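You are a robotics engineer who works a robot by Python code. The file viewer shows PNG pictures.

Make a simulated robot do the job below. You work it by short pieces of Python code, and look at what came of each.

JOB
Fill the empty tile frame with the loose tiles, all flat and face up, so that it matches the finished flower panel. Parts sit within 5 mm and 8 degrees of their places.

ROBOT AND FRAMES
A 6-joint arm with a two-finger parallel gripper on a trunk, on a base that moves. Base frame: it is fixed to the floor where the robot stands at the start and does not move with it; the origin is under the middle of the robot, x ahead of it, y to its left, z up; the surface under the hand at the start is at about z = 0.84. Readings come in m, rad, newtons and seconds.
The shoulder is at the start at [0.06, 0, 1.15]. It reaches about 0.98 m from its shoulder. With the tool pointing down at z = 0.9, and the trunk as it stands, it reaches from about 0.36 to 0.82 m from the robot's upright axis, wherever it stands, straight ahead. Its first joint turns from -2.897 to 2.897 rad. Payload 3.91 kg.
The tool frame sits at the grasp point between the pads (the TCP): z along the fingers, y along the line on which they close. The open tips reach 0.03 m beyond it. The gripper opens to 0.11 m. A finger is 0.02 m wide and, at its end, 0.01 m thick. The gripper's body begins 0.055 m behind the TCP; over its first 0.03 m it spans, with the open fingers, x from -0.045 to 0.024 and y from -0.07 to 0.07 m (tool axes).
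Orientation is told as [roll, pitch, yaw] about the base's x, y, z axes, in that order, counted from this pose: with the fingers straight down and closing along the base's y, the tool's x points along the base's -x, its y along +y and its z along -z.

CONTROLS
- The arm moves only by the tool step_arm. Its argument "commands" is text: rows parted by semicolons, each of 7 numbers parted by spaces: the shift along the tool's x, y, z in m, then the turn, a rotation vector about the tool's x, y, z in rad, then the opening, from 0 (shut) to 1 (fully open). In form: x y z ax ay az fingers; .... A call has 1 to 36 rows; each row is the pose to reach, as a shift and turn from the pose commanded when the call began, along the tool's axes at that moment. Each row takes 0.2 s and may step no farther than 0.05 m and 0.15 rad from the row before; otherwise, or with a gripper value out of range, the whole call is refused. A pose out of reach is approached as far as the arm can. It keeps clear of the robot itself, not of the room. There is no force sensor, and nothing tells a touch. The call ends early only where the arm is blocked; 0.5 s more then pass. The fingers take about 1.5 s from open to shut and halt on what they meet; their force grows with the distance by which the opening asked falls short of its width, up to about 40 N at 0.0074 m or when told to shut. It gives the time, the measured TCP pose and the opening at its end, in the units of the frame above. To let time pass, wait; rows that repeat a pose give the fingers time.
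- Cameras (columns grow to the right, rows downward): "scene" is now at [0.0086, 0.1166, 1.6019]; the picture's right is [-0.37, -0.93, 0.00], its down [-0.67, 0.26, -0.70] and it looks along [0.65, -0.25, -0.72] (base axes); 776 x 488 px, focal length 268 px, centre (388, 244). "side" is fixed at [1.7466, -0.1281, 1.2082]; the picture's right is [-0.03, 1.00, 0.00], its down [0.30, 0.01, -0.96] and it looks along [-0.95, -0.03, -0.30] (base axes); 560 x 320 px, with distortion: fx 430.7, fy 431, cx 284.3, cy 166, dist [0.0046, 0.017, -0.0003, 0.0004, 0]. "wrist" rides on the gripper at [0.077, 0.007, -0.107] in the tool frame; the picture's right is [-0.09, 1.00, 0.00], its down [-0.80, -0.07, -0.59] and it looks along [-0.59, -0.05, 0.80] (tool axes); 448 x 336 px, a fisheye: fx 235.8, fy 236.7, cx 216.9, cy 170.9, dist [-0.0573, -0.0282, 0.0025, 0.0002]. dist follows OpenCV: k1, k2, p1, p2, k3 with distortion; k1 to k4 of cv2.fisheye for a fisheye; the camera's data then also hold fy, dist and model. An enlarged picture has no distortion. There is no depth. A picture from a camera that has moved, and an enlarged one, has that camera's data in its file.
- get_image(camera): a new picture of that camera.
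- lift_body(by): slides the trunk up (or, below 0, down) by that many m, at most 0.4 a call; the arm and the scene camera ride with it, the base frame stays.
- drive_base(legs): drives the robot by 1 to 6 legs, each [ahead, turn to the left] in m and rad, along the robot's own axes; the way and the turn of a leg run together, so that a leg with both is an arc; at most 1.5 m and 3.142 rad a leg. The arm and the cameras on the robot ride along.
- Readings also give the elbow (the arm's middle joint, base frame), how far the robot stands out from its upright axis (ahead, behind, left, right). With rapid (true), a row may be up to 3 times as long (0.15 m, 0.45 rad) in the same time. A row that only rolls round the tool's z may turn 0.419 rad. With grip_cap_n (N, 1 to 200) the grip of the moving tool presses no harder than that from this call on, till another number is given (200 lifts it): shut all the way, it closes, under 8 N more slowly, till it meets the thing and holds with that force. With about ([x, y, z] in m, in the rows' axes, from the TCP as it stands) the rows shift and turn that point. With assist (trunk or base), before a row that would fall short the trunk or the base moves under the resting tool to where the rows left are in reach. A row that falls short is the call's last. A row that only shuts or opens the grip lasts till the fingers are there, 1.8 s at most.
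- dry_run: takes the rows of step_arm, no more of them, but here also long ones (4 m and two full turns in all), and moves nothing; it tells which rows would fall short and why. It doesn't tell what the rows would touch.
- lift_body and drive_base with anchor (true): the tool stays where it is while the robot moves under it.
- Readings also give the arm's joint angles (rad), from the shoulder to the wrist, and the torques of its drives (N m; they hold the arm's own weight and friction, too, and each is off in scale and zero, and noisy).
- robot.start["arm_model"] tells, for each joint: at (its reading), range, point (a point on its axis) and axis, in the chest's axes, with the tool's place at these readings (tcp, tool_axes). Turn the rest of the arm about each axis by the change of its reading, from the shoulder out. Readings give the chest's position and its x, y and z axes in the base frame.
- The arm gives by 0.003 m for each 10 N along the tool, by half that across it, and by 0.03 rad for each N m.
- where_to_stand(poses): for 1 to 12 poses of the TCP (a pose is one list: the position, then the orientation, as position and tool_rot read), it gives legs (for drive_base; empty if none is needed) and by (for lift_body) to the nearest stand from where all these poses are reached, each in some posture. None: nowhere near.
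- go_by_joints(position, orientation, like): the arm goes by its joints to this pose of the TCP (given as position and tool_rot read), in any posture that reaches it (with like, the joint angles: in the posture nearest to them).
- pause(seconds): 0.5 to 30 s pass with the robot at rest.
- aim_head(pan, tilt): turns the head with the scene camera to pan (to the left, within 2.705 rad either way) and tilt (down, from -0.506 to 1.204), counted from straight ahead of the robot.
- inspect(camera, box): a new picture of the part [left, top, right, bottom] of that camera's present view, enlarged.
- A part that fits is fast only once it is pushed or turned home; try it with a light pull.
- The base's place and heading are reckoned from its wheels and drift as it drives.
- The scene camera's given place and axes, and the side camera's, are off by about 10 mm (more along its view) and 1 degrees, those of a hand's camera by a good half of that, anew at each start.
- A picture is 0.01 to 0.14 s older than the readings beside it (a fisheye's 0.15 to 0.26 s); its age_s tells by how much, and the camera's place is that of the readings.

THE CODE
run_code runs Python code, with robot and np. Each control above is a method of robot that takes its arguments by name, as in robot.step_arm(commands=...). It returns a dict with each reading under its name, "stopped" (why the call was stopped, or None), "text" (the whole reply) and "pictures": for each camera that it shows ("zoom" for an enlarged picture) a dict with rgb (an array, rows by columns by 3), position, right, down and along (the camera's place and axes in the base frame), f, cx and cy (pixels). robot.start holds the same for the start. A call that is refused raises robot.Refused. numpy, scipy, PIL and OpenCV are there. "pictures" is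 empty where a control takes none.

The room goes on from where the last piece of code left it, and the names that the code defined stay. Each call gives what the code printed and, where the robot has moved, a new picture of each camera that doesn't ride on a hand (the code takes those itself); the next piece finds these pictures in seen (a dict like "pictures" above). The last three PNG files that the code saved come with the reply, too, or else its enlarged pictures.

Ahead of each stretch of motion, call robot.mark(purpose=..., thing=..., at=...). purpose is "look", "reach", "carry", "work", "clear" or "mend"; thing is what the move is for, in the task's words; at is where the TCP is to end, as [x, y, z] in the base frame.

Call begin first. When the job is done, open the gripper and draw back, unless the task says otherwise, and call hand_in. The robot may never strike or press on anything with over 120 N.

Request:
begin()

```text
The code runs in /workdir/runs/start0.
clock: 0.0
position: [0.3909, -0.2631, 1.1042]
tool_rot: [-0.001, 0.0, 0.0]
width: 0.1096
joint angles: [0.674, 0.222, 0.0, 2.094, 0.0, 0.826, -0.674]
joint torques: [-0.26, -12.76, -0.28, -6.69, 0.12, 0.09, -0.07]
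elbow: [0.1586, -0.0777, 1.5323]
trunk travel left (down, up): [-0.575, 0.035]
robot x, y, heading: [0.0001, 0.0015, -0.001]
stands out: [0.45, 0.26, 0.263, 0.334]
chest position: [-0.0007, -0.0005, 1.149]
chest axes: [[1.0, 0.0001, -0.0001], [-0.0001, 1.0, 0.0], [0.0001, 0.0, 1.0]]
head pan, tilt: [-0.374, 0.799]
at 0 s; pictures: scene, side
```

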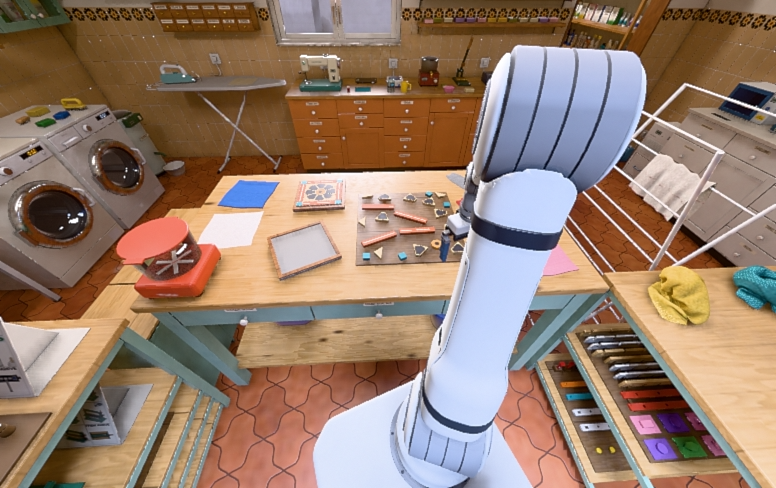

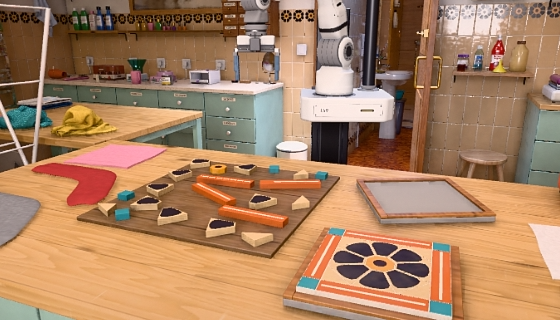

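```python
import cv2, json
from PIL import Image
print(robot.start.keys())
for k,v in robot.start.items():
    if k!='pictures' and k!='text': print(k,v)
for k,v in robot.start['pictures'].items():
    print(k,{a:b for a,b in v.items() if a!='rgb'})
def save(p,name):
    Image.fromarray(p['rgb'] if isinstance(p,dict) else p).save(name)
r=robot.inspect(camera='scene',box=[345,180,475,275]); print(r['text']); z_tray=r['pictures']['zoom']; save(z_tray,'z_tray.png')
r=robot.inspect(camera='scene',box=[280,165,360,220]); z_ref=r['pictures']['zoom']; save(z_ref,'z_ref.png')
r=robot.inspect(camera='scene',box=[255,210,355,290]); z_frame=r['pictures']['zoom']; save(z_frame,'z_frame.png')
print({a:b for a,b in z_frame.items() if a!='rgb'}, z_frame['rgb'].shape)
```

```text
dict_keys(['stopped', 'text', 'clock', 'position', 'tool_rot', 'width', 'joint angles', 'joint torques', 'elbow', 'trunk travel left (down, up)', 'robot x, y, heading', 'stands out', 'chest position', 'chest axes', 'head pan, tilt', 'pictures', 'arm_model'])
stopped None
clock 0.0
position [0.3909, -0.2631, 1.1042]
tool_rot [-0.001, 0.0, 0.0]
width 0.1096
joint angles [0.674, 0.222, 0.0, 2.094, 0.0, 0.826, -0.674]
joint torques [-0.26, -12.76, -0.28, -6.69, 0.12, 0.09, -0.07]
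elbow [0.1586, -0.0777, 1.5323]
trunk travel left (down, up) [-0.575, 0.035]
robot x, y, heading [0.0001, 0.0015, -0.001]
stands out [0.45, 0.26, 0.263, 0.334]
chest position [-0.0007, -0.0005, 1.149]
chest axes [[1.0, 0.0001, -0.0001], [-0.0001, 1.0, 0.0], [0.0001, 0.0, 1.0]]
head pan, tilt [-0.374, 0.799]
arm_model {'at': [0.67387, 0.22131, 0.0, 2.09422, -0.00017, 0.82606, -0.67387], 'range': [[-2.86234, 2.86234], [-1.46608, 2.05949], [0.0, 0.0], [0.03491, 2.56563], [-2.86234, 2.86234], [-2.00713, 2.00713], [-3.00197, 3.00197]], 'point': [[0.0599, 0.0, -0.1598], [0.0599, 0.0, 0.0002], [0.0805, -0.0164, 0.1172], [0.1573, -0.0778, 0.3821], [0.2454, -0.1481, 0.3297], [0.3899, -0.2636, 0.1591], [0.3899, -0.2636, 0.0891]], 'axis': [[0.0001, 0.0, -1.0], [0.6241, 0.7814, 0.0], [0.0, 0.0, 0.0], [0.6241, 0.7814, 0.0], [0.5745, -0.4588, -0.6778], [0.624, 0.7814, 0.0], [-0.0001, 0.0, -1.0]], 'slides': [False, False, False, False, False, False, False], 'tcp': [0.3899, -0.2636, -0.0459], 'tool_axes': [[-1.0, -0.0001, 0.0001], [-0.0001, 1.0, 0.0], [-0.0001, 0.0, -1.0]]}
scene {'position': array([0.0086, 0.1166, 1.6019]), 'right': array([-0.3652, -0.9309,  0.    ]), 'down': array([-0.6673,  0.2617, -0.6973]), 'along': array([ 0.6491, -0.2547, -0.7168]), 'f': 267.5, 'cx': 388.0, 'cy': 244.0, 'age_s': 0.037}
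wrist {'position': array([ 0.3122, -0.2569,  1.2104]), 'right': array([ 8.710e-02,  9.962e-01, -1.000e-04]), 'down': array([ 0.801 , -0.07  ,  0.5946]), 'along': array([ 0.5923, -0.0519, -0.804 ]), 'f': 235.8, 'cx': 216.9, 'cy': 170.9, 'fy': 236.7, 'dist': array([-0.0573, -0.0282,  0.0025,  0.0002]), 'model': 'fisheye', 'age_s': 0.256}
side {'position': array([ 1.7466, -0.1281,  1.2082]), 'right': array([-0.0319,  0.9995,  0.    ]), 'down': array([ 0.2951,  0.0094, -0.9554]), 'along': array([-0.9549, -0.0305, -0.2953]), 'f': 430.7, 'cx': 284.3, 'cy': 166.0, 'fy': 431.0, 'dist': array([ 0.0046,  0.017 , -0.0003,  0.0004,  0.    ]), 'model': 'radial', 'age_s': 0.097}
5.14 times; it has an f, cx and cy of its own
{'position': array([0.0086, 0.1166, 1.6019]), 'right': array([-0.3652, -0.9309,  0.    ]), 'down': array([-0.6673,  0.2617, -0.6973]), 'along': array([ 0.6491, -0.2547, -0.7168]), 'f': 1631.7, 'cx': 894.3, 'cy': 207.4, 'age_s': 0.037} (488, 776, 3)
at 0 s; pictures: z_tray.png, z_ref.png, z_frame.png
```

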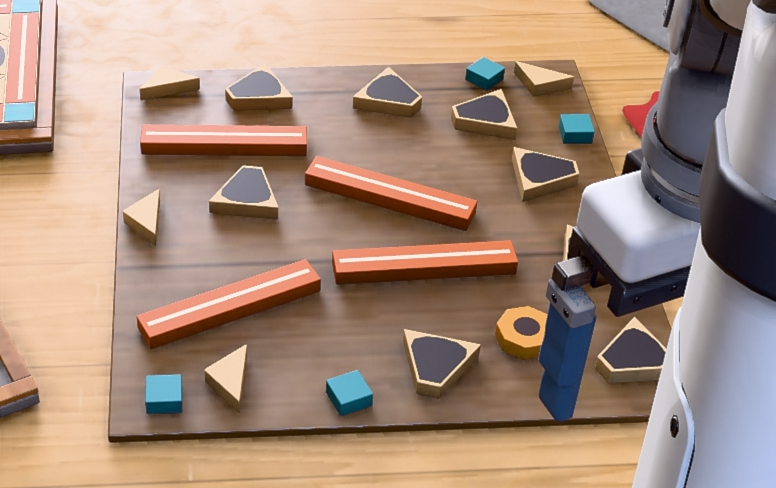

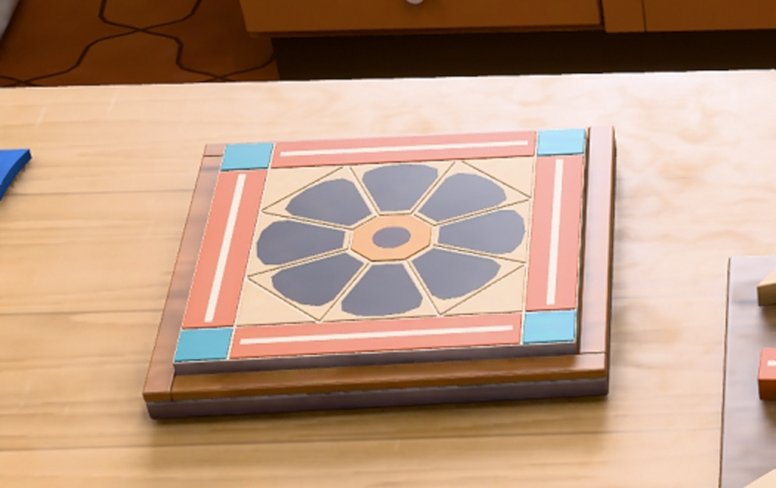

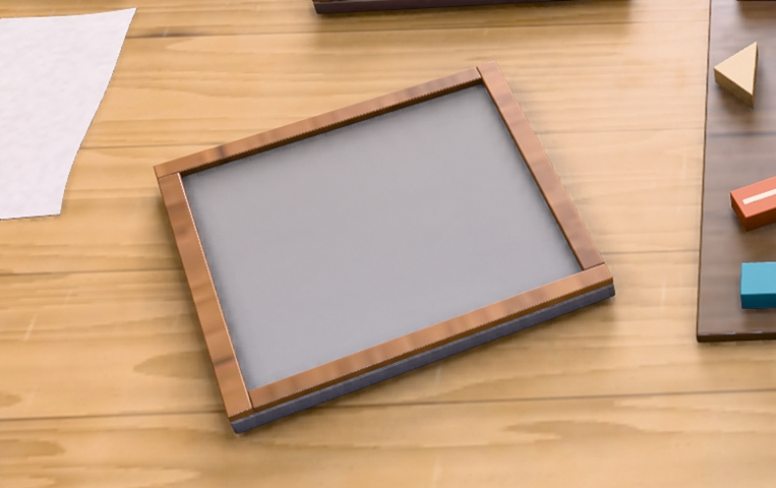

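```python
r=robot.inspect(camera='side',box=[70,145,350,265]); s_tray=r['pictures']['zoom']; save(s_tray,'s_tray.png'); print(r['text'], s_tray['rgb'].shape)
r=robot.inspect(camera='side',box=[275,215,475,320]); s_ref=r['pictures']['zoom']; save(s_ref,'s_ref.png')
r=robot.get_image(camera='wrist'); w0=r['pictures']['wrist']; save(w0,'w0.png')
```

```text
2.00 times; it has an f, cx and cy of its own (318, 560, 3)
at 0 s; pictures: s_tray.png, s_ref.png, w0.png
```

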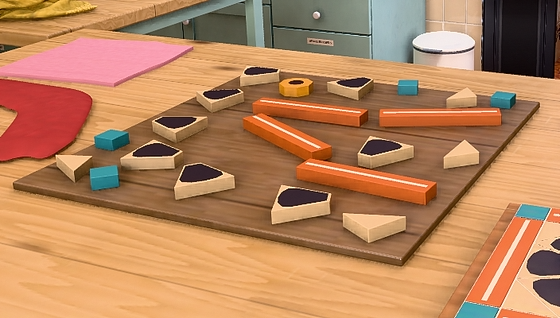

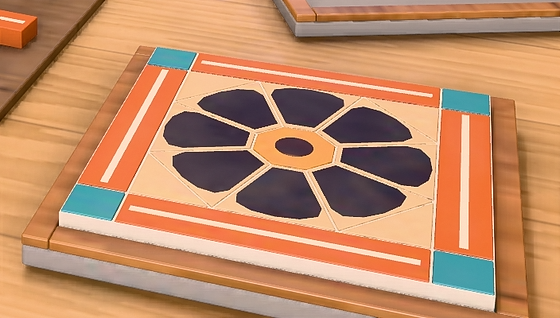

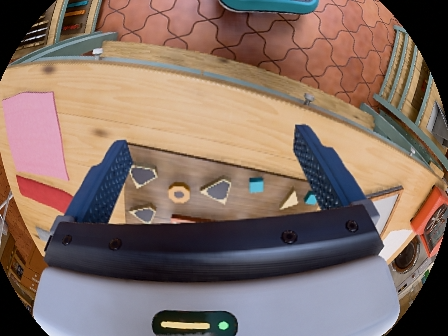

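```python
from scipy.spatial.transform import Rotation as Rot
from scipy.optimize import least_squares
def camR(c):
    R=np.stack([c['right'],c['down'],c['along']],1).astype(float)
    u,s,vt=np.linalg.svd(R); return u@vt
def proj(c,P,R=None,t=None):
    R=camR(c) if R is None else R; t=np.array(c['position']) if t is None else t
    P=np.asarray(P,float); q=(P-t)@R
    x=q[...,0]/q[...,2]; y=q[...,1]/q[...,2]
    m=c.get('model'); fy=c.get('fy',c['f'])
    if m=='fisheye':
        rr=np.hypot(q[...,0],q[...,1]); th=np.arctan2(rr,q[...,2]); k=c['dist']
        td=th*(1+k[0]*th**2+k[1]*th**4+k[2]*th**6+k[3]*th**8)
        x=q[...,0]/np.maximum(rr,1e-12)*td; y=q[...,1]/np.maximum(rr,1e-12)*td
    elif m=='radial':
        k=c['dist']; r2=x*x+y*y; d=1+k[0]*r2+k[1]*r2*r2+k[4]*r2**3
        x,y=x*d+2*k[2]*x*y+k[3]*(r2+2*x*x), y*d+k[2]*(r2+2*y*y)+2*k[3]*x*y
    return np.stack([c['f']*x+c['cx'],fy*y+c['cy']],-1)
def ray(c,uv,R=None):
    R=camR(c) if R is None else R
    uv=np.atleast_2d(np.asarray(uv,float)); fy=c.get('fy',c['f'])
    x=(uv[:,0]-c['cx'])/c['f']; y=(uv[:,1]-c['cy'])/fy; m=c.get('model')
    if m=='fisheye':
        td=np.hypot(x,y); th=td.copy(); k=c['dist']
        for _ in range(20):
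            f=th*(1+k[0]*th**2+k[1]*th**4+k[2]*th**6+k[3]*th**8)-td
            th-=f/(1+3*k[0]*th**2+5*k[1]*th**4+7*k[2]*th**6+9*k[3]*th**8)
        s=np.sin(th)/np.maximum(td,1e-12); d=np.stack([x*s,y*s,np.cos(th)],1)
    else:
        if m=='radial':
            p=cv2.undistortPoints(np.stack([x,y],1)[:,None],np.eye(3),np.array(c['dist']))[:,0]; x,y=p[:,0],p[:,1]
        d=np.stack([x,y,np.ones_like(x)],1); d/=np.linalg.norm(d,axis=1)[:,None]
    return d@R.T
def bp(c,uv,z,R=None,t=None):
    t=np.array(c['position']) if t is None else t
    d=ray(c,uv,R); return t+d*((z-t[2])/d[:,2])[:,None]
def ortho(c,x0,x1,y0,y1,z,res=0.0005,R=None,t=None):
    # picture up = +x, right = -y
    xs=np.arange(x1,x0,-res); ys=np.arange(y1,y0,-res)
    X,Y=np.meshgrid(xs,ys,indexing='ij'); uv=proj(c,np.stack([X,Y,np.full_like(X,z)],-1),R,t).astype(np.float32)
    return cv2.remap(c['rgb'],uv[...,0],uv[...,1],cv2.INTER_CUBIC)
sc=robot.start['pictures']['scene']; sd=robot.start['pictures']['side']
print('tray',bp(z_tray,[[123,71],[574,60],[109,436]],0.845))
print('frame',bp(z_frame,[[154,166],[497,61],[613,277],[228,418]],0.86))
print('ref',bp(z_ref,[[224,144],[587,128],[575,341],[174,361]],0.865))
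print('ref side',bp(s_ref,[[156,47],[490,95],[495,295],[59,211]],0.865))
print('tray side',bp(s_tray,[[402,261],[13,181],[540,102]],0.845))
```

```text
tray [[ 1.06095373 -0.14278384  0.845     ]
 [ 0.92174843 -0.54649547  0.845     ]
 [ 0.63789146 -0.00294058  0.845     ]]
frame [[0.89123356 0.2874953  0.86      ]
 [0.91342079 0.05820704 0.86      ]
 [0.68796252 0.03409006 0.86      ]
 [0.66342918 0.26303395 0.86      ]]
ref [[ 1.2391271   0.09644056  0.865     ]
 [ 1.18068971 -0.09739567  0.865     ]
 [ 0.99066514 -0.04147722  0.865     ]
 [ 1.04828259  0.15053268  0.865     ]]
ref side [[ 1.01810417 -0.06579468  0.865     ]
 [ 1.07909596  0.13131222  0.865     ]
 [ 1.27385602  0.06908436  0.865     ]
 [ 1.21242065 -0.12845381  0.865     ]]
tray side [[ 1.09140875 -0.17150625  0.845     ]
 [ 0.93679401 -0.58497826  0.845     ]
 [ 0.66129257 -0.0151467   0.845     ]]
at 0 s; pictures: none, as the robot has not moved
```

```python
print('edge',bp(sc,[[133,311],[300,304],[440,297],[608,291]],0.84))
print('right table',bp(sc,[[604,273],[776,268],[740,488]],0.84))
print('left table',bp(sc,[[127,320],[5,322],[0,483]],0.84))
print('legs floor',bp(sc,[[247,384],[520,368]],0.0))
for z in (0.1,0.2,0.3): print('shelf',z,bp(sc,[[243,368],[425,359]],z))
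print(robot.where_to_stand(poses=[[1.04,-0.17,0.87,0,0,0],[0.93,-0.52,0.87,0,0,0],[0.9,0.27,0.87,0,0,0],[0.55,-0.35,0.87,0,0,0],[0.64,-0.05,0.87,0,0,0]])['text'])
r=robot.inspect(camera='side',box=[220,0,440,180]); save(r['pictures']['zoom'],'a.png')
r=robot.inspect(camera='scene',box=[200,270,620,488]); save(r['pictures']['zoom'],'b.png')
```

```text
edge [[ 0.7180527   0.71340349  0.84      ]
 [ 0.54920572  0.21282112  0.84      ]
 [ 0.4059879  -0.22542261  0.84      ]
 [ 0.21877922 -0.76790079  0.84      ]]
right table [[ 0.27965284 -0.82382772  0.84      ]
 [ 0.06680976 -1.4296018   0.84      ]
 [-0.23928079 -0.58231574  0.84      ]]
left table [[0.68798632 0.72282123 0.84      ]
 [0.81789949 1.07253699 0.84      ]
 [0.33990701 0.87258743 0.84      ]]
legs floor [[ 0.7377303   0.66895587  0.        ]
 [ 0.25440212 -0.79636953  0.        ]]
shelf 0.1 [[ 0.78515     0.65273608  0.1       ]
 [ 0.4691623  -0.28366925  0.1       ]]
shelf 0.2 [[ 0.73344549  0.61703889  0.2       ]
 [ 0.43849699 -0.25701839  0.2       ]]
shelf 0.3 [[ 0.68174098  0.5813417   0.3       ]
 [ 0.40783168 -0.23036753  0.3       ]]
legs: None
by: None
at 0 s; pictures: scene, side, a.png, b.png
```

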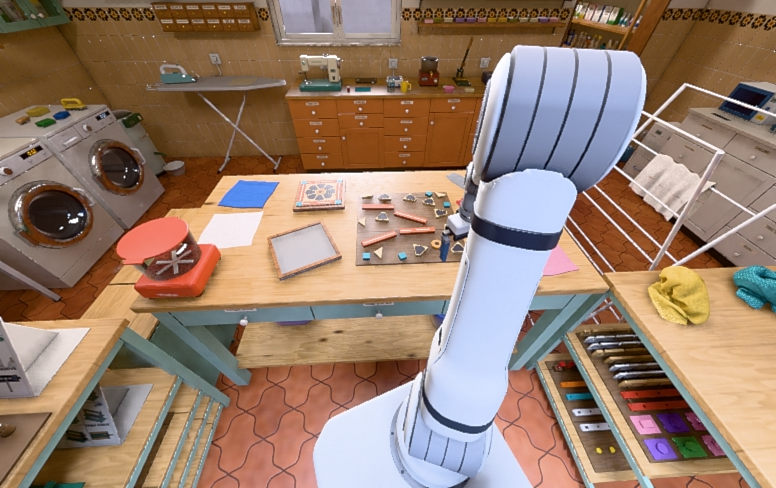

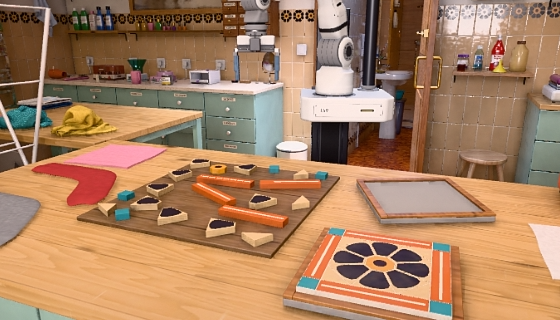

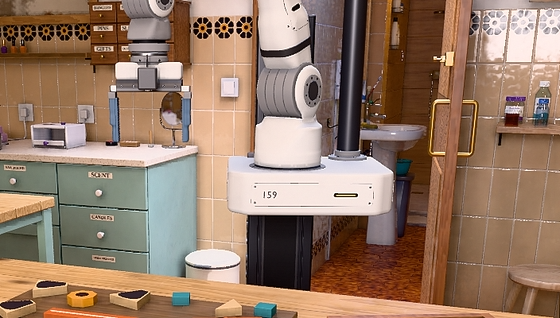

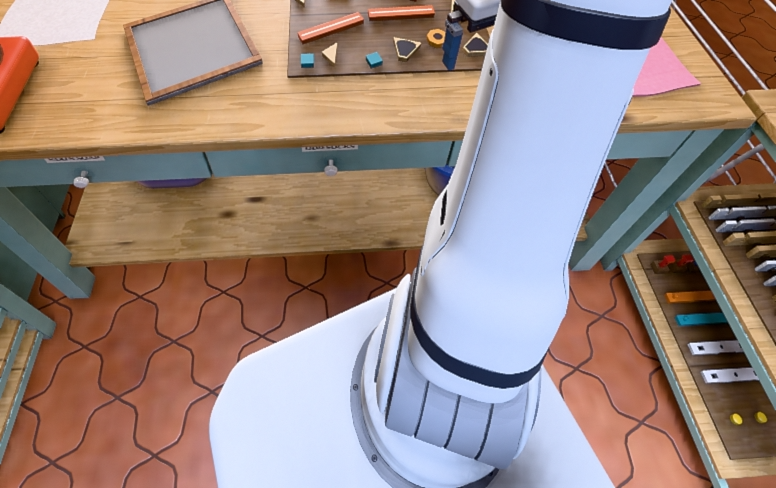

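```python
r=robot.inspect(camera='wrist',box=[150,0,400,130]); wz=r['pictures']['zoom']; save(wz,'a.png')
for z in (0.1,0.2,0.3,0.4): print('base',z,bp(w0,[[225,8],[260,11],[300,13],[318,5]],z).round(3).tolist())
print('table edge wrist',bp(w0,[[60,58],[200,77],[350,125]],0.84))
print('platform',bp(sc,[[329,418],[410,381],[314,450]],0.985))
r=robot.inspect(camera='side',box=[280,60,420,170]); a=r['pictures']['zoom']; save(a,'b.png')
for x in (0.15,0.2,0.25):
    d=ray(sd,[[340,121],[340,98]]); t=sd['position']; print(x,(t+d*((x-t[0])/d[:,0])[:,None]).round(3).tolist())
for p in ([1.04,-0.17,0.87],[0.93,-0.52,0.87],[0.9,0.27,0.87],[1.0,-0.17,0.87]):
    print(p,robot.where_to_stand(poses=[p+[0,0,0]])['text'])
```

```text
base 0.1 [[0.229, -0.213, 0.1], [0.248, -0.054, 0.1], [0.243, 0.143, 0.1], [0.18, 0.247, 0.1]]
base 0.2 [[0.237, -0.217, 0.2], [0.254, -0.073, 0.2], [0.25, 0.107, 0.2], [0.191, 0.202, 0.2]]
base 0.3 [[0.244, -0.221, 0.3], [0.26, -0.091, 0.3], [0.256, 0.071, 0.3], [0.203, 0.156, 0.3]]
base 0.4 [[0.252, -0.225, 0.4], [0.266, -0.109, 0.4], [0.262, 0.035, 0.4], [0.215, 0.111, 0.4]]
table edge wrist [[ 0.29880445 -0.55043306  0.84      ]
 [ 0.39829795 -0.29146411  0.84      ]
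 [ 0.49641455 -0.01022889  0.84      ]]
platform [[0.16441764 0.18032673 0.985     ]
 [0.16790985 0.00332365 0.985     ]
 [0.12485005 0.21717777 0.985     ]]
0.15 [[0.15, 0.03, 0.893], [0.15, 0.026, 0.979]]
0.2 [[0.2, 0.025, 0.903], [0.2, 0.021, 0.986]]
0.25 [[0.25, 0.02, 0.913], [0.25, 0.017, 0.993]]
[1.04, -0.17, 0.87] legs: None
by: None
[0.93, -0.52, 0.87] legs: None
by: None
[0.9, 0.27, 0.87] legs: [[0.0, 0.785], [0.3182, 0.0], [0.0, -0.785]]
by: 0.0
[1.0, -0.17, 0.87] legs: [[0.225, 0.0], [0.0, -0.262]]
by: -0.1
at 0 s; pictures: scene, side, a.png, b.png
```

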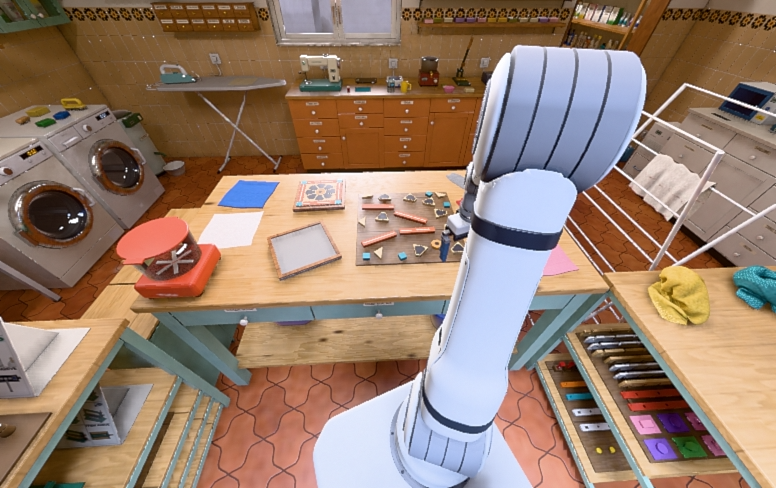

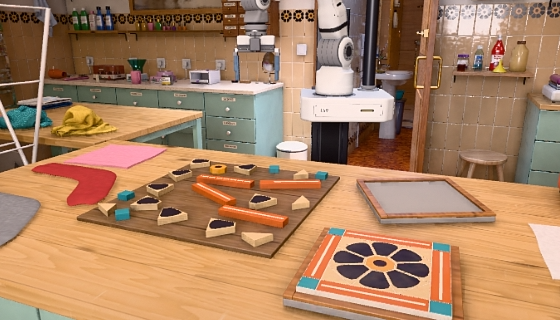

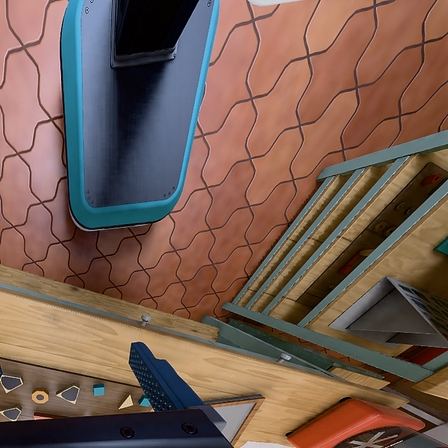

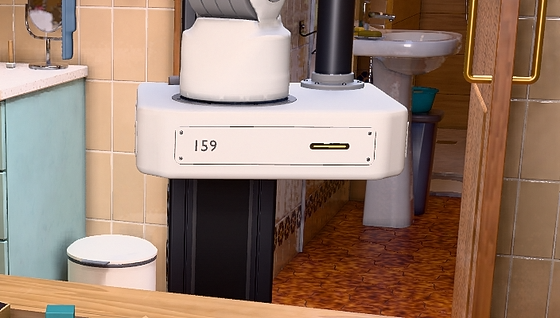

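```python
def zoom(cam,box):
    return robot.inspect(camera=cam,box=[int(b) for b in box])['pictures']['zoom']
def zoom_mosaic(cam,c,x0,x1,y0,y1,z,res,bw,bh,R=None,t=None):
    # ortho picture from several enlargements
    xs=np.arange(x1,x0,-res); ys=np.arange(y1,y0,-res)
    X,Y=np.meshgrid(xs,ys,indexing='ij'); P=np.stack([X,Y,np.full_like(X,z)],-1)
    uv=proj(c,P,R,t); out=np.zeros(X.shape+(3,),np.uint8); done=np.zeros(X.shape,bool)
    H,W=c['rgb'].shape[:2]
    u0,u1=max(0,uv[...,0].min()-2),min(W,uv[...,0].max()+2); v0,v1=max(0,uv[...,1].min()-2),min(H,uv[...,1].max()+2)
    zs=[]
    for u in np.arange(u0,u1,bw-6):
        for v in np.arange(v0,v1,bh-6):
            uu=min(u,W-bw); vv=min(v,H-bh)
            zz=zoom(cam,[uu,vv,uu+bw,vv+bh]); zs.append(zz)
            q=proj(zz,P,R,t).astype(np.float32); h,w=zz['rgb'].shape[:2]
            ok=(q[...,0]>2)&(q[...,0]<w-3)&(q[...,1]>2)&(q[...,1]<h-3)&~done
            im=cv2.remap(zz['rgb'],q[...,0],q[...,1],cv2.INTER_CUBIC); out[ok]=im[ok]; done|=ok
    return out,zs
o,zs_ref=zoom_mosaic('side',sd,0.99,1.31,-0.16,0.16,0.865,0.0003,93,53)
save(o,'a.png'); print(len(zs_ref))
o2=ortho(z_ref,0.96,1.28,-0.135,0.185,0.865,0.0003); save(o2,'b.png')
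```

```text
12
at 0 s; pictures: a.png, b.png
```

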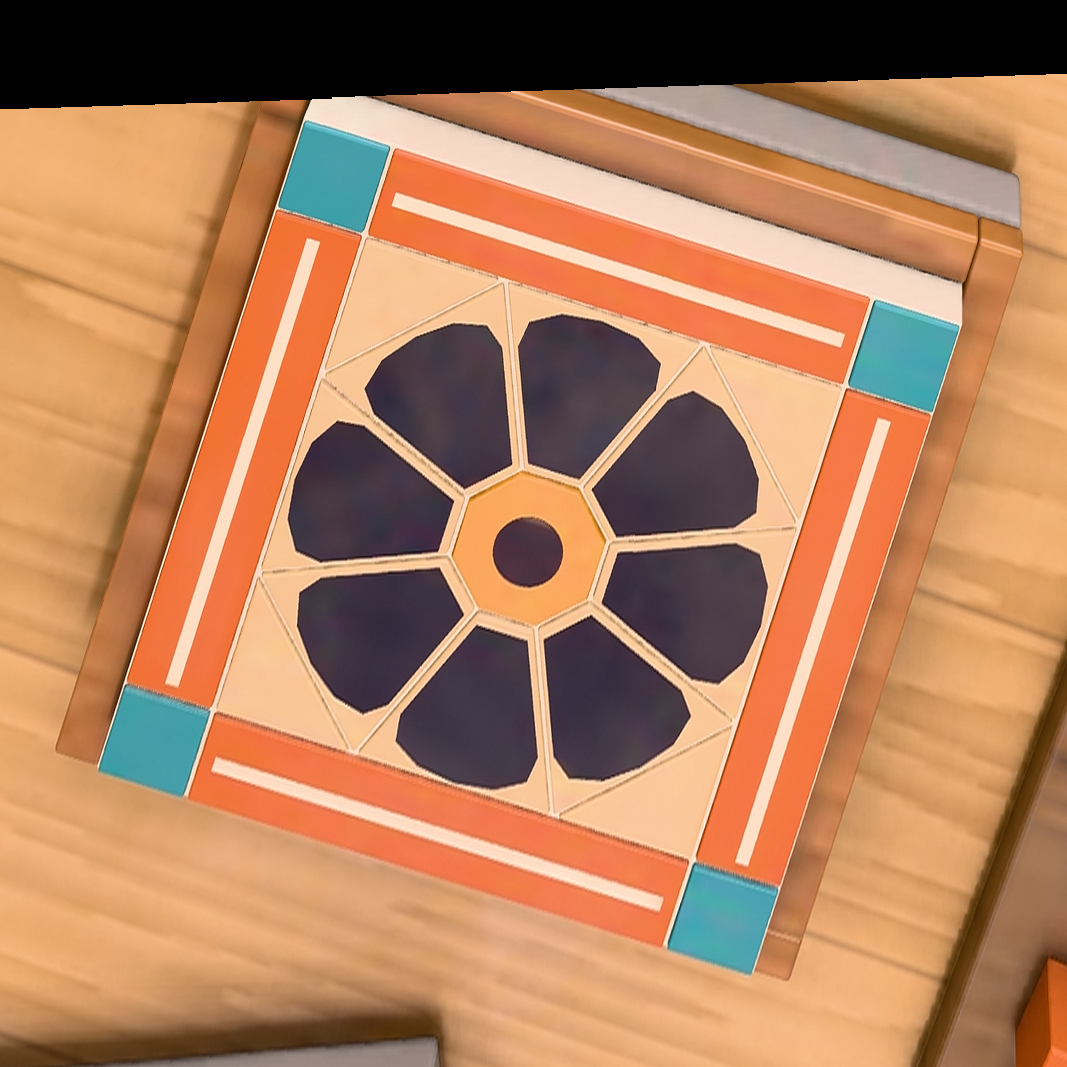

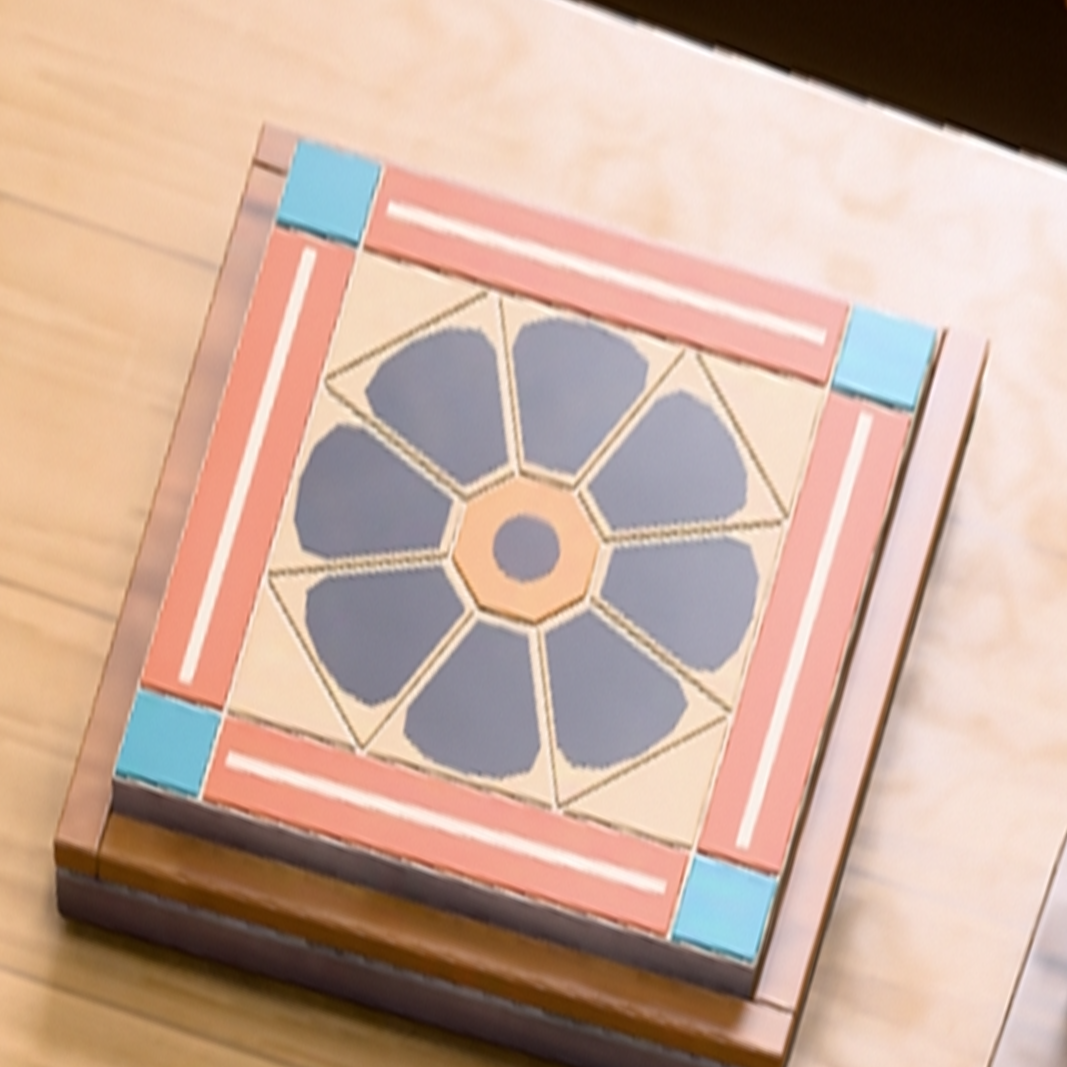

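```python
za=zoom('side',[200,195,293,248]); save(za,'a.png')
zb=zoom('side',[350,172,500,228]); save(zb,'b.png')
zc=zoom('wrist',[120,150,280,230]); save(zc,'c.png'); print({a:b for a,b in zc.items() if a!='rgb'})
```

```text
{'position': array([ 0.3122, -0.2569,  1.2104]), 'right': array([ 8.710e-02,  9.962e-01, -1.000e-04]), 'down': array([ 0.801 , -0.07  ,  0.5946]), 'along': array([ 0.5923, -0.0519, -0.804 ]), 'f': 608.2, 'cx': 275.9, 'cy': 168.8, 'age_s': 0.256}
at 0 s; pictures: a.png, b.png, c.png
```

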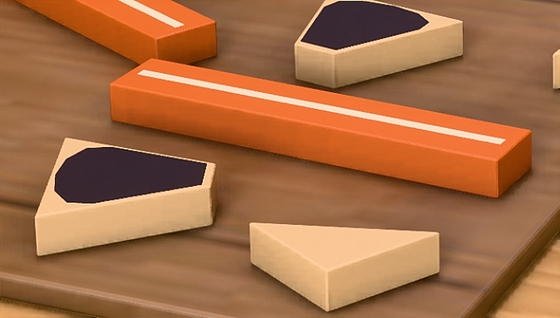

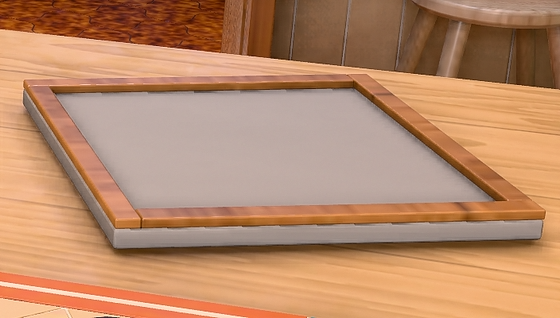

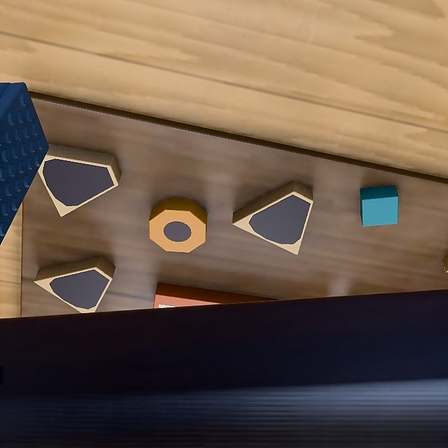

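```python
def vheight(c,top,bot,zb):
    B=bp(c,[bot],zb)[0]
    f=lambda h: (proj(c,B+[0,0,h[0]])-top)
    return least_squares(f,[0.01]).x[0]
print('tile h',vheight(za,[328,270],[328,311],0.846),vheight(za,[499,160],[499,197],0.846),vheight(za,[36,216],[38,255],0.846))
print('tray h',vheight(s_tray,[402,260],[402,266],0.84))
print('frame base h',vheight(zb,[114,229],[114,248],0.84),'frame total',vheight(zb,[114,220],[114,248],0.84))
# correspondences (top faces)
obs=[]
def add(name,cam,c,uv): obs.append((name,cam,c,np.array(uv,float)))
add('trayFL','scene',z_tray,[123,71]); add('trayFL','side',s_tray,[402,260])
add('trayFR','scene',z_tray,[574,60]); add('trayFR','side',s_tray,[13,181])
add('trayNL','scene',z_tray,[109,436]); add('trayNL','side',s_tray,[540,102])
add('oct','scene',z_tray,[526,326]); add('oct','side',s_tray,[296,82]); add('oct','wrist',zc,[177,231])
add('sq1','scene',z_tray,[349,386]); add('sq1','side',s_tray,[408,83]); add('sq1','wrist',zc,[381,212])
add('p1','scene',z_tray,[404,329]); add('p1','wrist',zc,[297,254])
add('p2','scene',z_tray,[480,345]); add('p2','wrist',zc,[234,222])
add('p3','scene',z_tray,[635,317]); add('p3','wrist',zc,[62,217])
add('sq2','scene',z_tray,[164,388]); add('sq2','side',s_tray,[503,96])
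add('sq3','scene',z_tray,[484,69]); add('sq3','side',s_tray,[104,171])
add('sq4','scene',z_tray,[577,123]); add('sq4','side',s_tray,[110,135])
add('refc','scene',z_ref,[392,237]); add('refc','side',s_ref,[294,147])
add('f1','scene',z_frame,[154,166]); add('f1','side',zb,[545,210])
add('f2','scene',z_frame,[497,61]); add('f2','side',zb,[114,220])
add('f3','scene',z_frame,[613,277]); add('f3','side',zb,[24,80])
add('f4','scene',z_frame,[228,418]); add('f4','side',zb,[366,74])
grp={'trayFL':0,'trayFR':0,'trayNL':0,'refc':2,'f1':3,'f2':3,'f3':3,'f4':3}
names=sorted({o[0] for o in obs}); cams=['scene','side','wrist']
def unpack(x):
    return {c:x[6*i:6*i+6] for i,c in enumerate(cams)}, x[18:22], {n:x[22+2*i:24+2*i] for i,n in enumerate(names)}
def corr(c,d):
    return Rot.from_rotvec(d[3:]).as_matrix()@camR(c), np.array(c['position'])+d[:3]
def res(x):
    D,zz,P=unpack(x); r=[]
    for n,cam,c,uv in obs:
        R,t=corr(c,D[cam]); r+=list((proj(c,np.r_[P[n],zz[grp.get(n,1)]],R,t)-uv)/1.0)
    for c in cams:
        s=0.55 if c=='wrist' else 1
        r+=list(D[c][:3]/(0.007*s))+list(D[c][3:]/(0.011*s))
    r+=[(zz[0]-0.845)/0.004,(zz[1]-zz[0]-0.014)/0.0005,(zz[3]-zz[0]-0.009)/0.002,(zz[2]-zz[3]-0.009)/0.002]
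    return np.array(r)
x0=np.r_[np.zeros(18),0.845,0.859,0.864,0.855,np.concatenate([bp(*[(o[2],[o[3]]) for o in obs if o[0]==n][0],0.855)[0,:2] for n in names])]
s=least_squares(res,x0,x_scale=0.01); D0,zz0,P0=unpack(s.x)
np.set_printoptions(precision=4,suppress=True,linewidth=150)
print(D0,zz0); print(P0); print(s.fun.round(1))
```

```text
tile h 0.01334867726240247 0.013043775435033234 0.013186601955302796
tray h 0.005726377005846728
frame base h 0.011078156928834902 frame total 0.016296675731388804
{'scene': array([-0.0059, -0.0023,  0.0109, -0.0102, -0.0081, -0.0173]), 'side': array([-0.0028, -0.    , -0.0035,  0.    ,  0.0058,  0.0108]), 'wrist': array([ 0.0026,  0.0007, -0.0035,  0.0028, -0.0002, -0.0005])} [0.8464 0.8603 0.867  0.8581]
{'f1': array([0.916 , 0.2661]), 'f2': array([0.9384, 0.0304]), 'f3': array([0.7043, 0.0099]), 'f4': array([0.6809, 0.2447]), 'oct': array([ 0.6226, -0.3578]), 'p1': array([ 0.6553, -0.2682]), 'p2': array([ 0.6176, -0.3139]), 'p3': array([ 0.6001, -0.4416]), 'refc': array([ 1.1422, -0.0053]), 'sq1': array([ 0.6171, -0.2034]), 'sq2': array([ 0.6669, -0.0761]), 'sq3': array([ 0.9413, -0.494 ]), 'sq4': array([ 0.8343, -0.5312]), 'trayFL': array([ 1.0864, -0.1788]), 'trayFR': array([ 0.9382, -0.5933]), 'trayNL': array([ 0.6493, -0.0267])}
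[-0.3 -0.3 -0.2 -0.5 -0.2  0.7 -0.3  0.4 -0.2 -0.  -0.2 -0.4  0.7  0.  -0.2  0.6  0.8  0.1 -0.5  0.1  0.5 -0.2 -0.7 -0.1  0.3  0.   0.2  0.2 -0.2
  0.5 -0.3  0.4 -0.1 -0.6  0.  -0.6  0.1 -0.2  0.3 -0.8  0.4 -0.2  0.4  0.7 -0.  -0.1 -0.  -0.4  0.3 -0.   0.3 -0.  -0.1  0.3 -0.2  0.7 -0.2 -0.2
 -0.1 -0.3 -0.1  0.  -0.1  0.1  0.  -0.   0.1 -0.1 -0.8 -0.3  1.6 -0.9 -0.7 -1.6 -0.4 -0.  -0.5  0.   0.5  1.   0.7  0.2 -0.9  0.5 -0.  -0.1  0.3
 -0.2  1.3 -0. ]
at 0 s; pictures: none, as the robot has not moved
```

```python
R,t=corr(sc,D0['scene']); o=ortho(z_tray,0.48,1.12,-0.62,0.02,0.860,0.0006,R,t)
R2,t2=corr(sd,D0['side']); o2,_=zoom_mosaic('side',sd,0.48,1.12,-0.62,0.02,0.860,0.0006,93,53,R2,t2)
save(o,'a.png'); save(o2,'b.png')
print(bp(sc,[[133,311],[300,304],[440,297],[608,291]],0.84,R,t))
print(bp(sc,[[247,384],[520,368]],0.0,R,t))
```

```text
[[ 0.7386  0.699   0.84  ]
 [ 0.5614  0.1948  0.84  ]
 [ 0.4095 -0.2507  0.84  ]
 [ 0.2094 -0.8072  0.84  ]]
[[ 0.7594  0.6413  0.    ]
 [ 0.2488 -0.8322  0.    ]]
at 0 s; pictures: a.png, b.png
```

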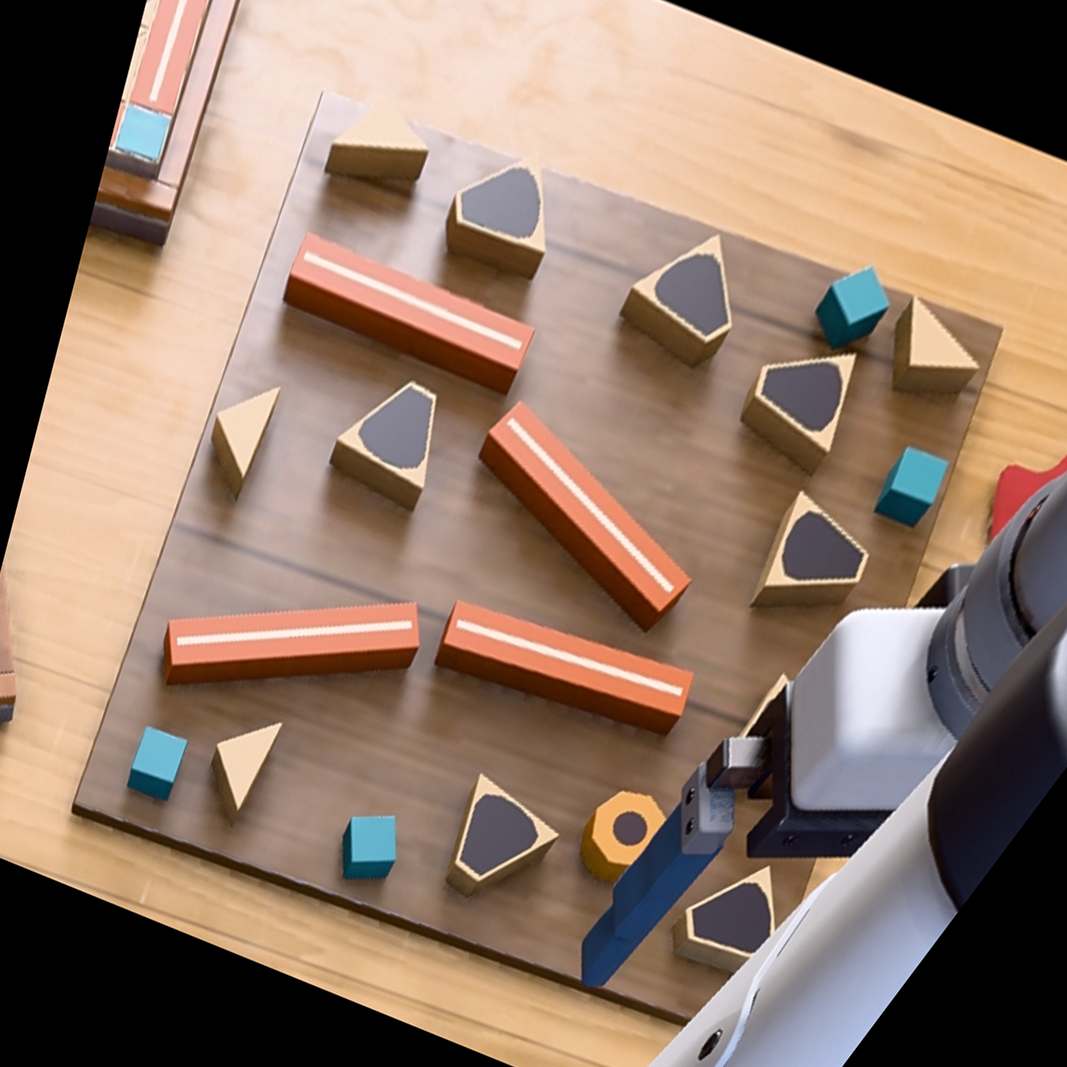

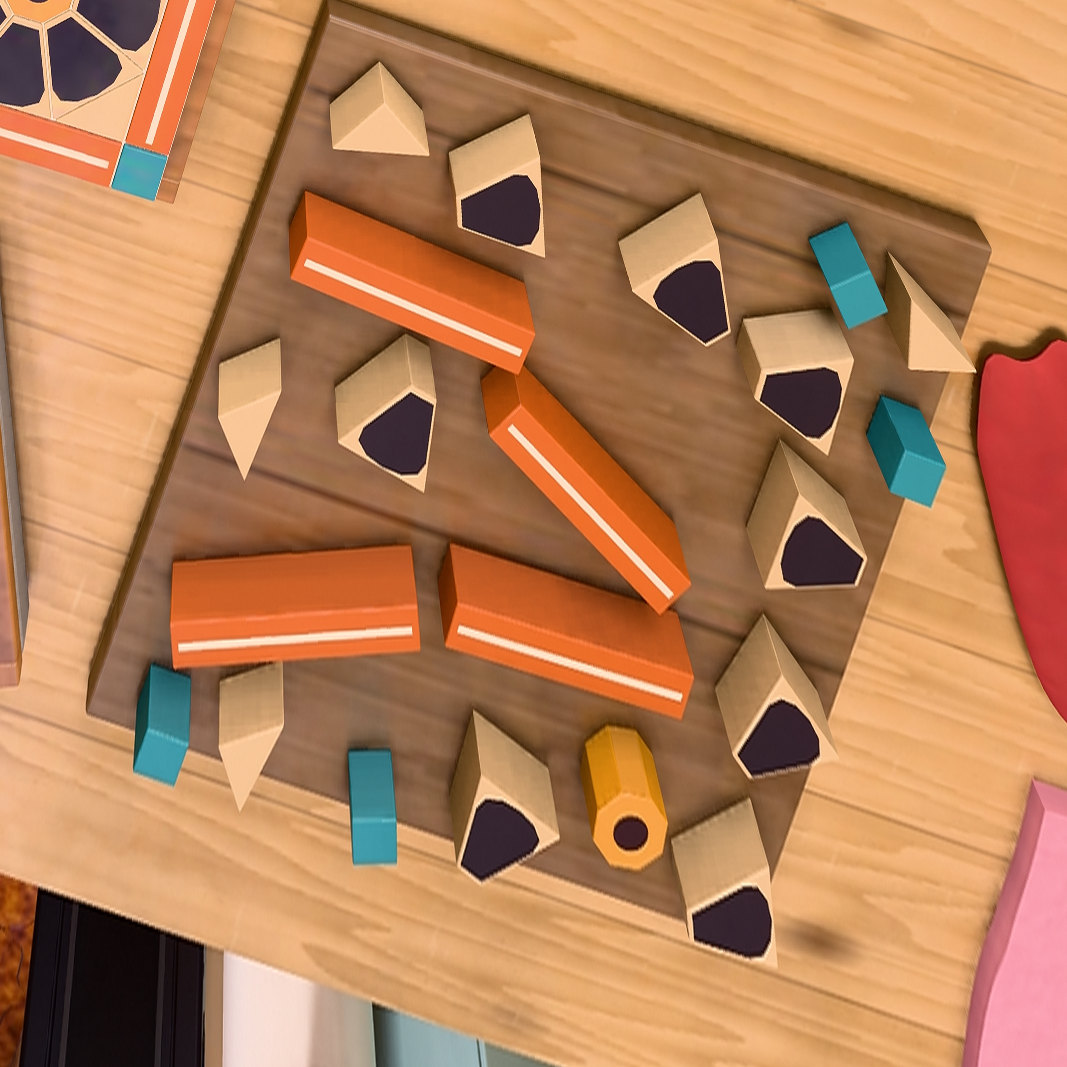

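```python
a=zoom('scene',[215,330,440,395]); save(a,'a.png')
b=zoom('wrist',[70,20,260,100]); save(b,'b.png')
c=zoom('wrist',[200,0,340,60]); save(c,'c.png')
```

```text
at 0 s; pictures: a.png, b.png, c.png
```

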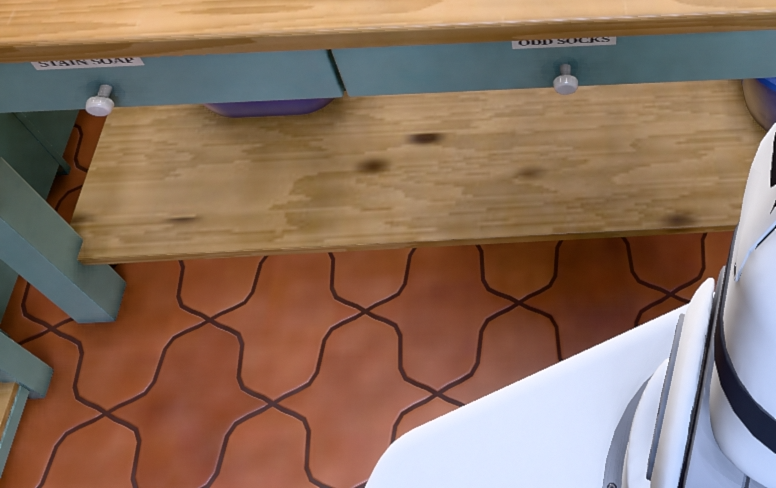

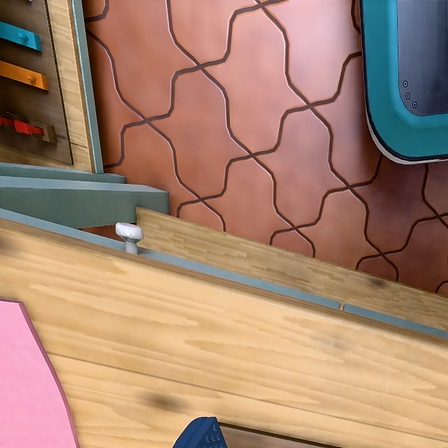

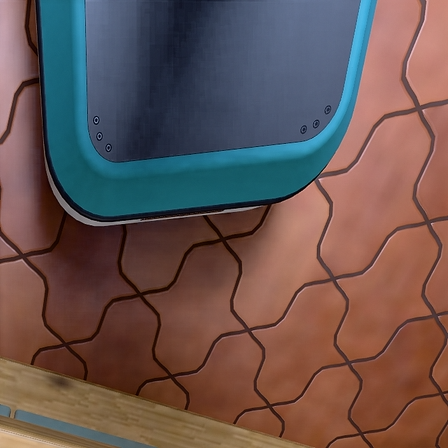

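```python
n=np.array([0.9435,-0.3315]); vv=np.array([0.3315,0.9435])
Rs,ts=corr(sc,D0['scene']); Rw,tw=corr(w0,D0['wrist'])
for z in (0.1,0.15,0.2,0.25,0.3):
    A=bp(a,[[82,264],[400,248],[730,232]],z,Rs,ts); B=bp(b,[[137,207],[300,253],[445,292]],z,Rw,tw)
    print(z,A[:,:2]@n,B[:,:2]@n)
for z in (0.05,0.1,0.2): print(z,bp(c,[[100,226],[200,215],[280,202],[50,185]],z,Rw,tw)[:,:2].tolist())
print(bp(b,[[168,191]],0,Rw,tw)[:,:2]@n)
```

```text
0.1 [0.5533 0.5527 0.551 ] [0.5355 0.5338 0.5275]
0.15 [0.5339 0.5332 0.5316] [0.5286 0.527  0.5209]
0.2 [0.5144 0.5138 0.5123] [0.5216 0.5201 0.5143]
0.25 [0.495  0.4944 0.4929] [0.5147 0.5132 0.5078]
0.3 [0.4755 0.4749 0.4735] [0.5078 0.5064 0.5012]
0.05 [[0.25494660226611565, -0.14403085638855817], [0.2554492971556236, 0.03960637328067351], [0.24995967436616032, 0.1827235207194795], [0.1906702051053193, -0.2320634551437048]]
0.1 [[0.25753469925457034, -0.14887811135274226], [0.258015667566266, 0.02682227900717371], [0.25276330741699393, 0.16375387352909332], [0.19603634136481876, -0.23310592285663506]]
0.2 [[0.2627108932314797, -0.15857262128111038], [0.2631484083875508, 0.0012540904601741065], [0.2583705735186613, 0.125814579148321], [0.2067686138838177, -0.23519085828249553]]
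[0.4928]
at 0 s; pictures: none, as the robot has not moved
```

```python
h=-0.338; Rz=Rot.from_euler('z',h).as_matrix()
at=Rz@np.array([0.3909+0.235,-0.2631,1.1042])
robot.mark(purpose='reach',thing='loose tiles',at=at.round(3).tolist())
r=robot.drive_base(legs=[[0,h],[0.235,0]]); print(r['text'])
robot.mark(purpose='look',thing='tile frame and loose tiles',at=r['position'])
r=robot.aim_head(pan=0.12,tilt=0.95); print(r['text']); last=r
```

```text
clock: 3.4
position: [0.5004, -0.4613, 1.1039]
tool_rot: [0.001, 0.002, -0.346]
width: 0.1096
joint angles: [0.674, 0.222, 0.0, 2.094, 0.0, 0.827, -0.674]
joint torques: [-0.34, -12.48, -0.27, -6.54, 0.07, 0.1, -0.01]
elbow: [0.3392, -0.2061, 1.5336]
trunk travel left (down, up): [-0.575, 0.035]
robot x, y, heading: [0.2212, -0.0777, -0.343]
stands out: [0.451, 0.26, 0.263, 0.334]
chest position: [0.2228, -0.0804, 1.1499]
chest axes: [[0.9406, -0.3395, -0.0008], [0.3395, 0.9406, 0.0], [0.0007, -0.0003, 1.0]]
head pan, tilt: [-0.374, 0.799]
clock: 4.7
position: [0.4996, -0.461, 1.1038]
tool_rot: [0.001, 0.0, -0.346]
width: 0.1096
joint angles: [0.674, 0.222, 0.0, 2.094, 0.0, 0.827, -0.674]
joint torques: [-0.11, -12.66, -0.32, -6.62, 0.1, 0.05, -0.02]
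elbow: [0.3392, -0.2061, 1.5336]
trunk travel left (down, up): [-0.575, 0.035]
robot x, y, heading: [0.2211, -0.0776, -0.343]
stands out: [0.45, 0.26, 0.263, 0.334]
chest position: [0.2222, -0.0799, 1.1493]
chest axes: [[0.9406, -0.3394, -0.0001], [0.3394, 0.9406, 0.0], [0.0001, 0.0, 1.0]]
head pan, tilt: [0.119, 0.949]
at 5 s; pictures: scene, side
```

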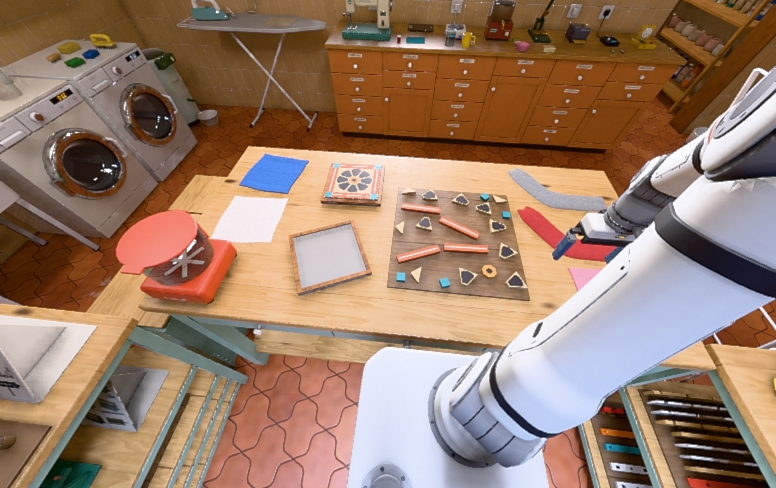

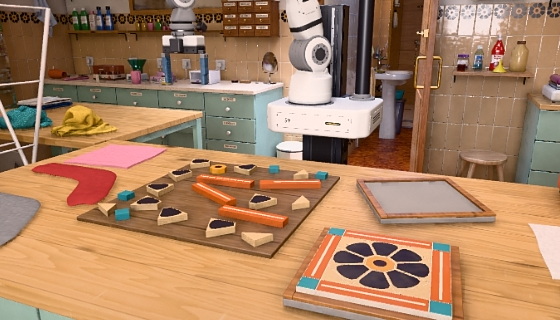

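```python
sc1=robot.get_image(camera='scene')['pictures']['scene']; w1=robot.get_image(camera='wrist')['pictures']['wrist']
zf1=zoom('scene',[268,217,397,298]); save(zf1,'a.png')
zt1=[zoom('scene',[385,180,514,261]),zoom('scene',[385,225,514,306]),zoom('scene',[415,225,544,306]),zoom('scene',[415,180,544,261])]
zr1=zoom('scene',[290,145,419,226])
save(zt1[0],'b.png'); save(w1,'c.png')
```

```text
at 5 s; pictures: a.png, b.png, c.png
```

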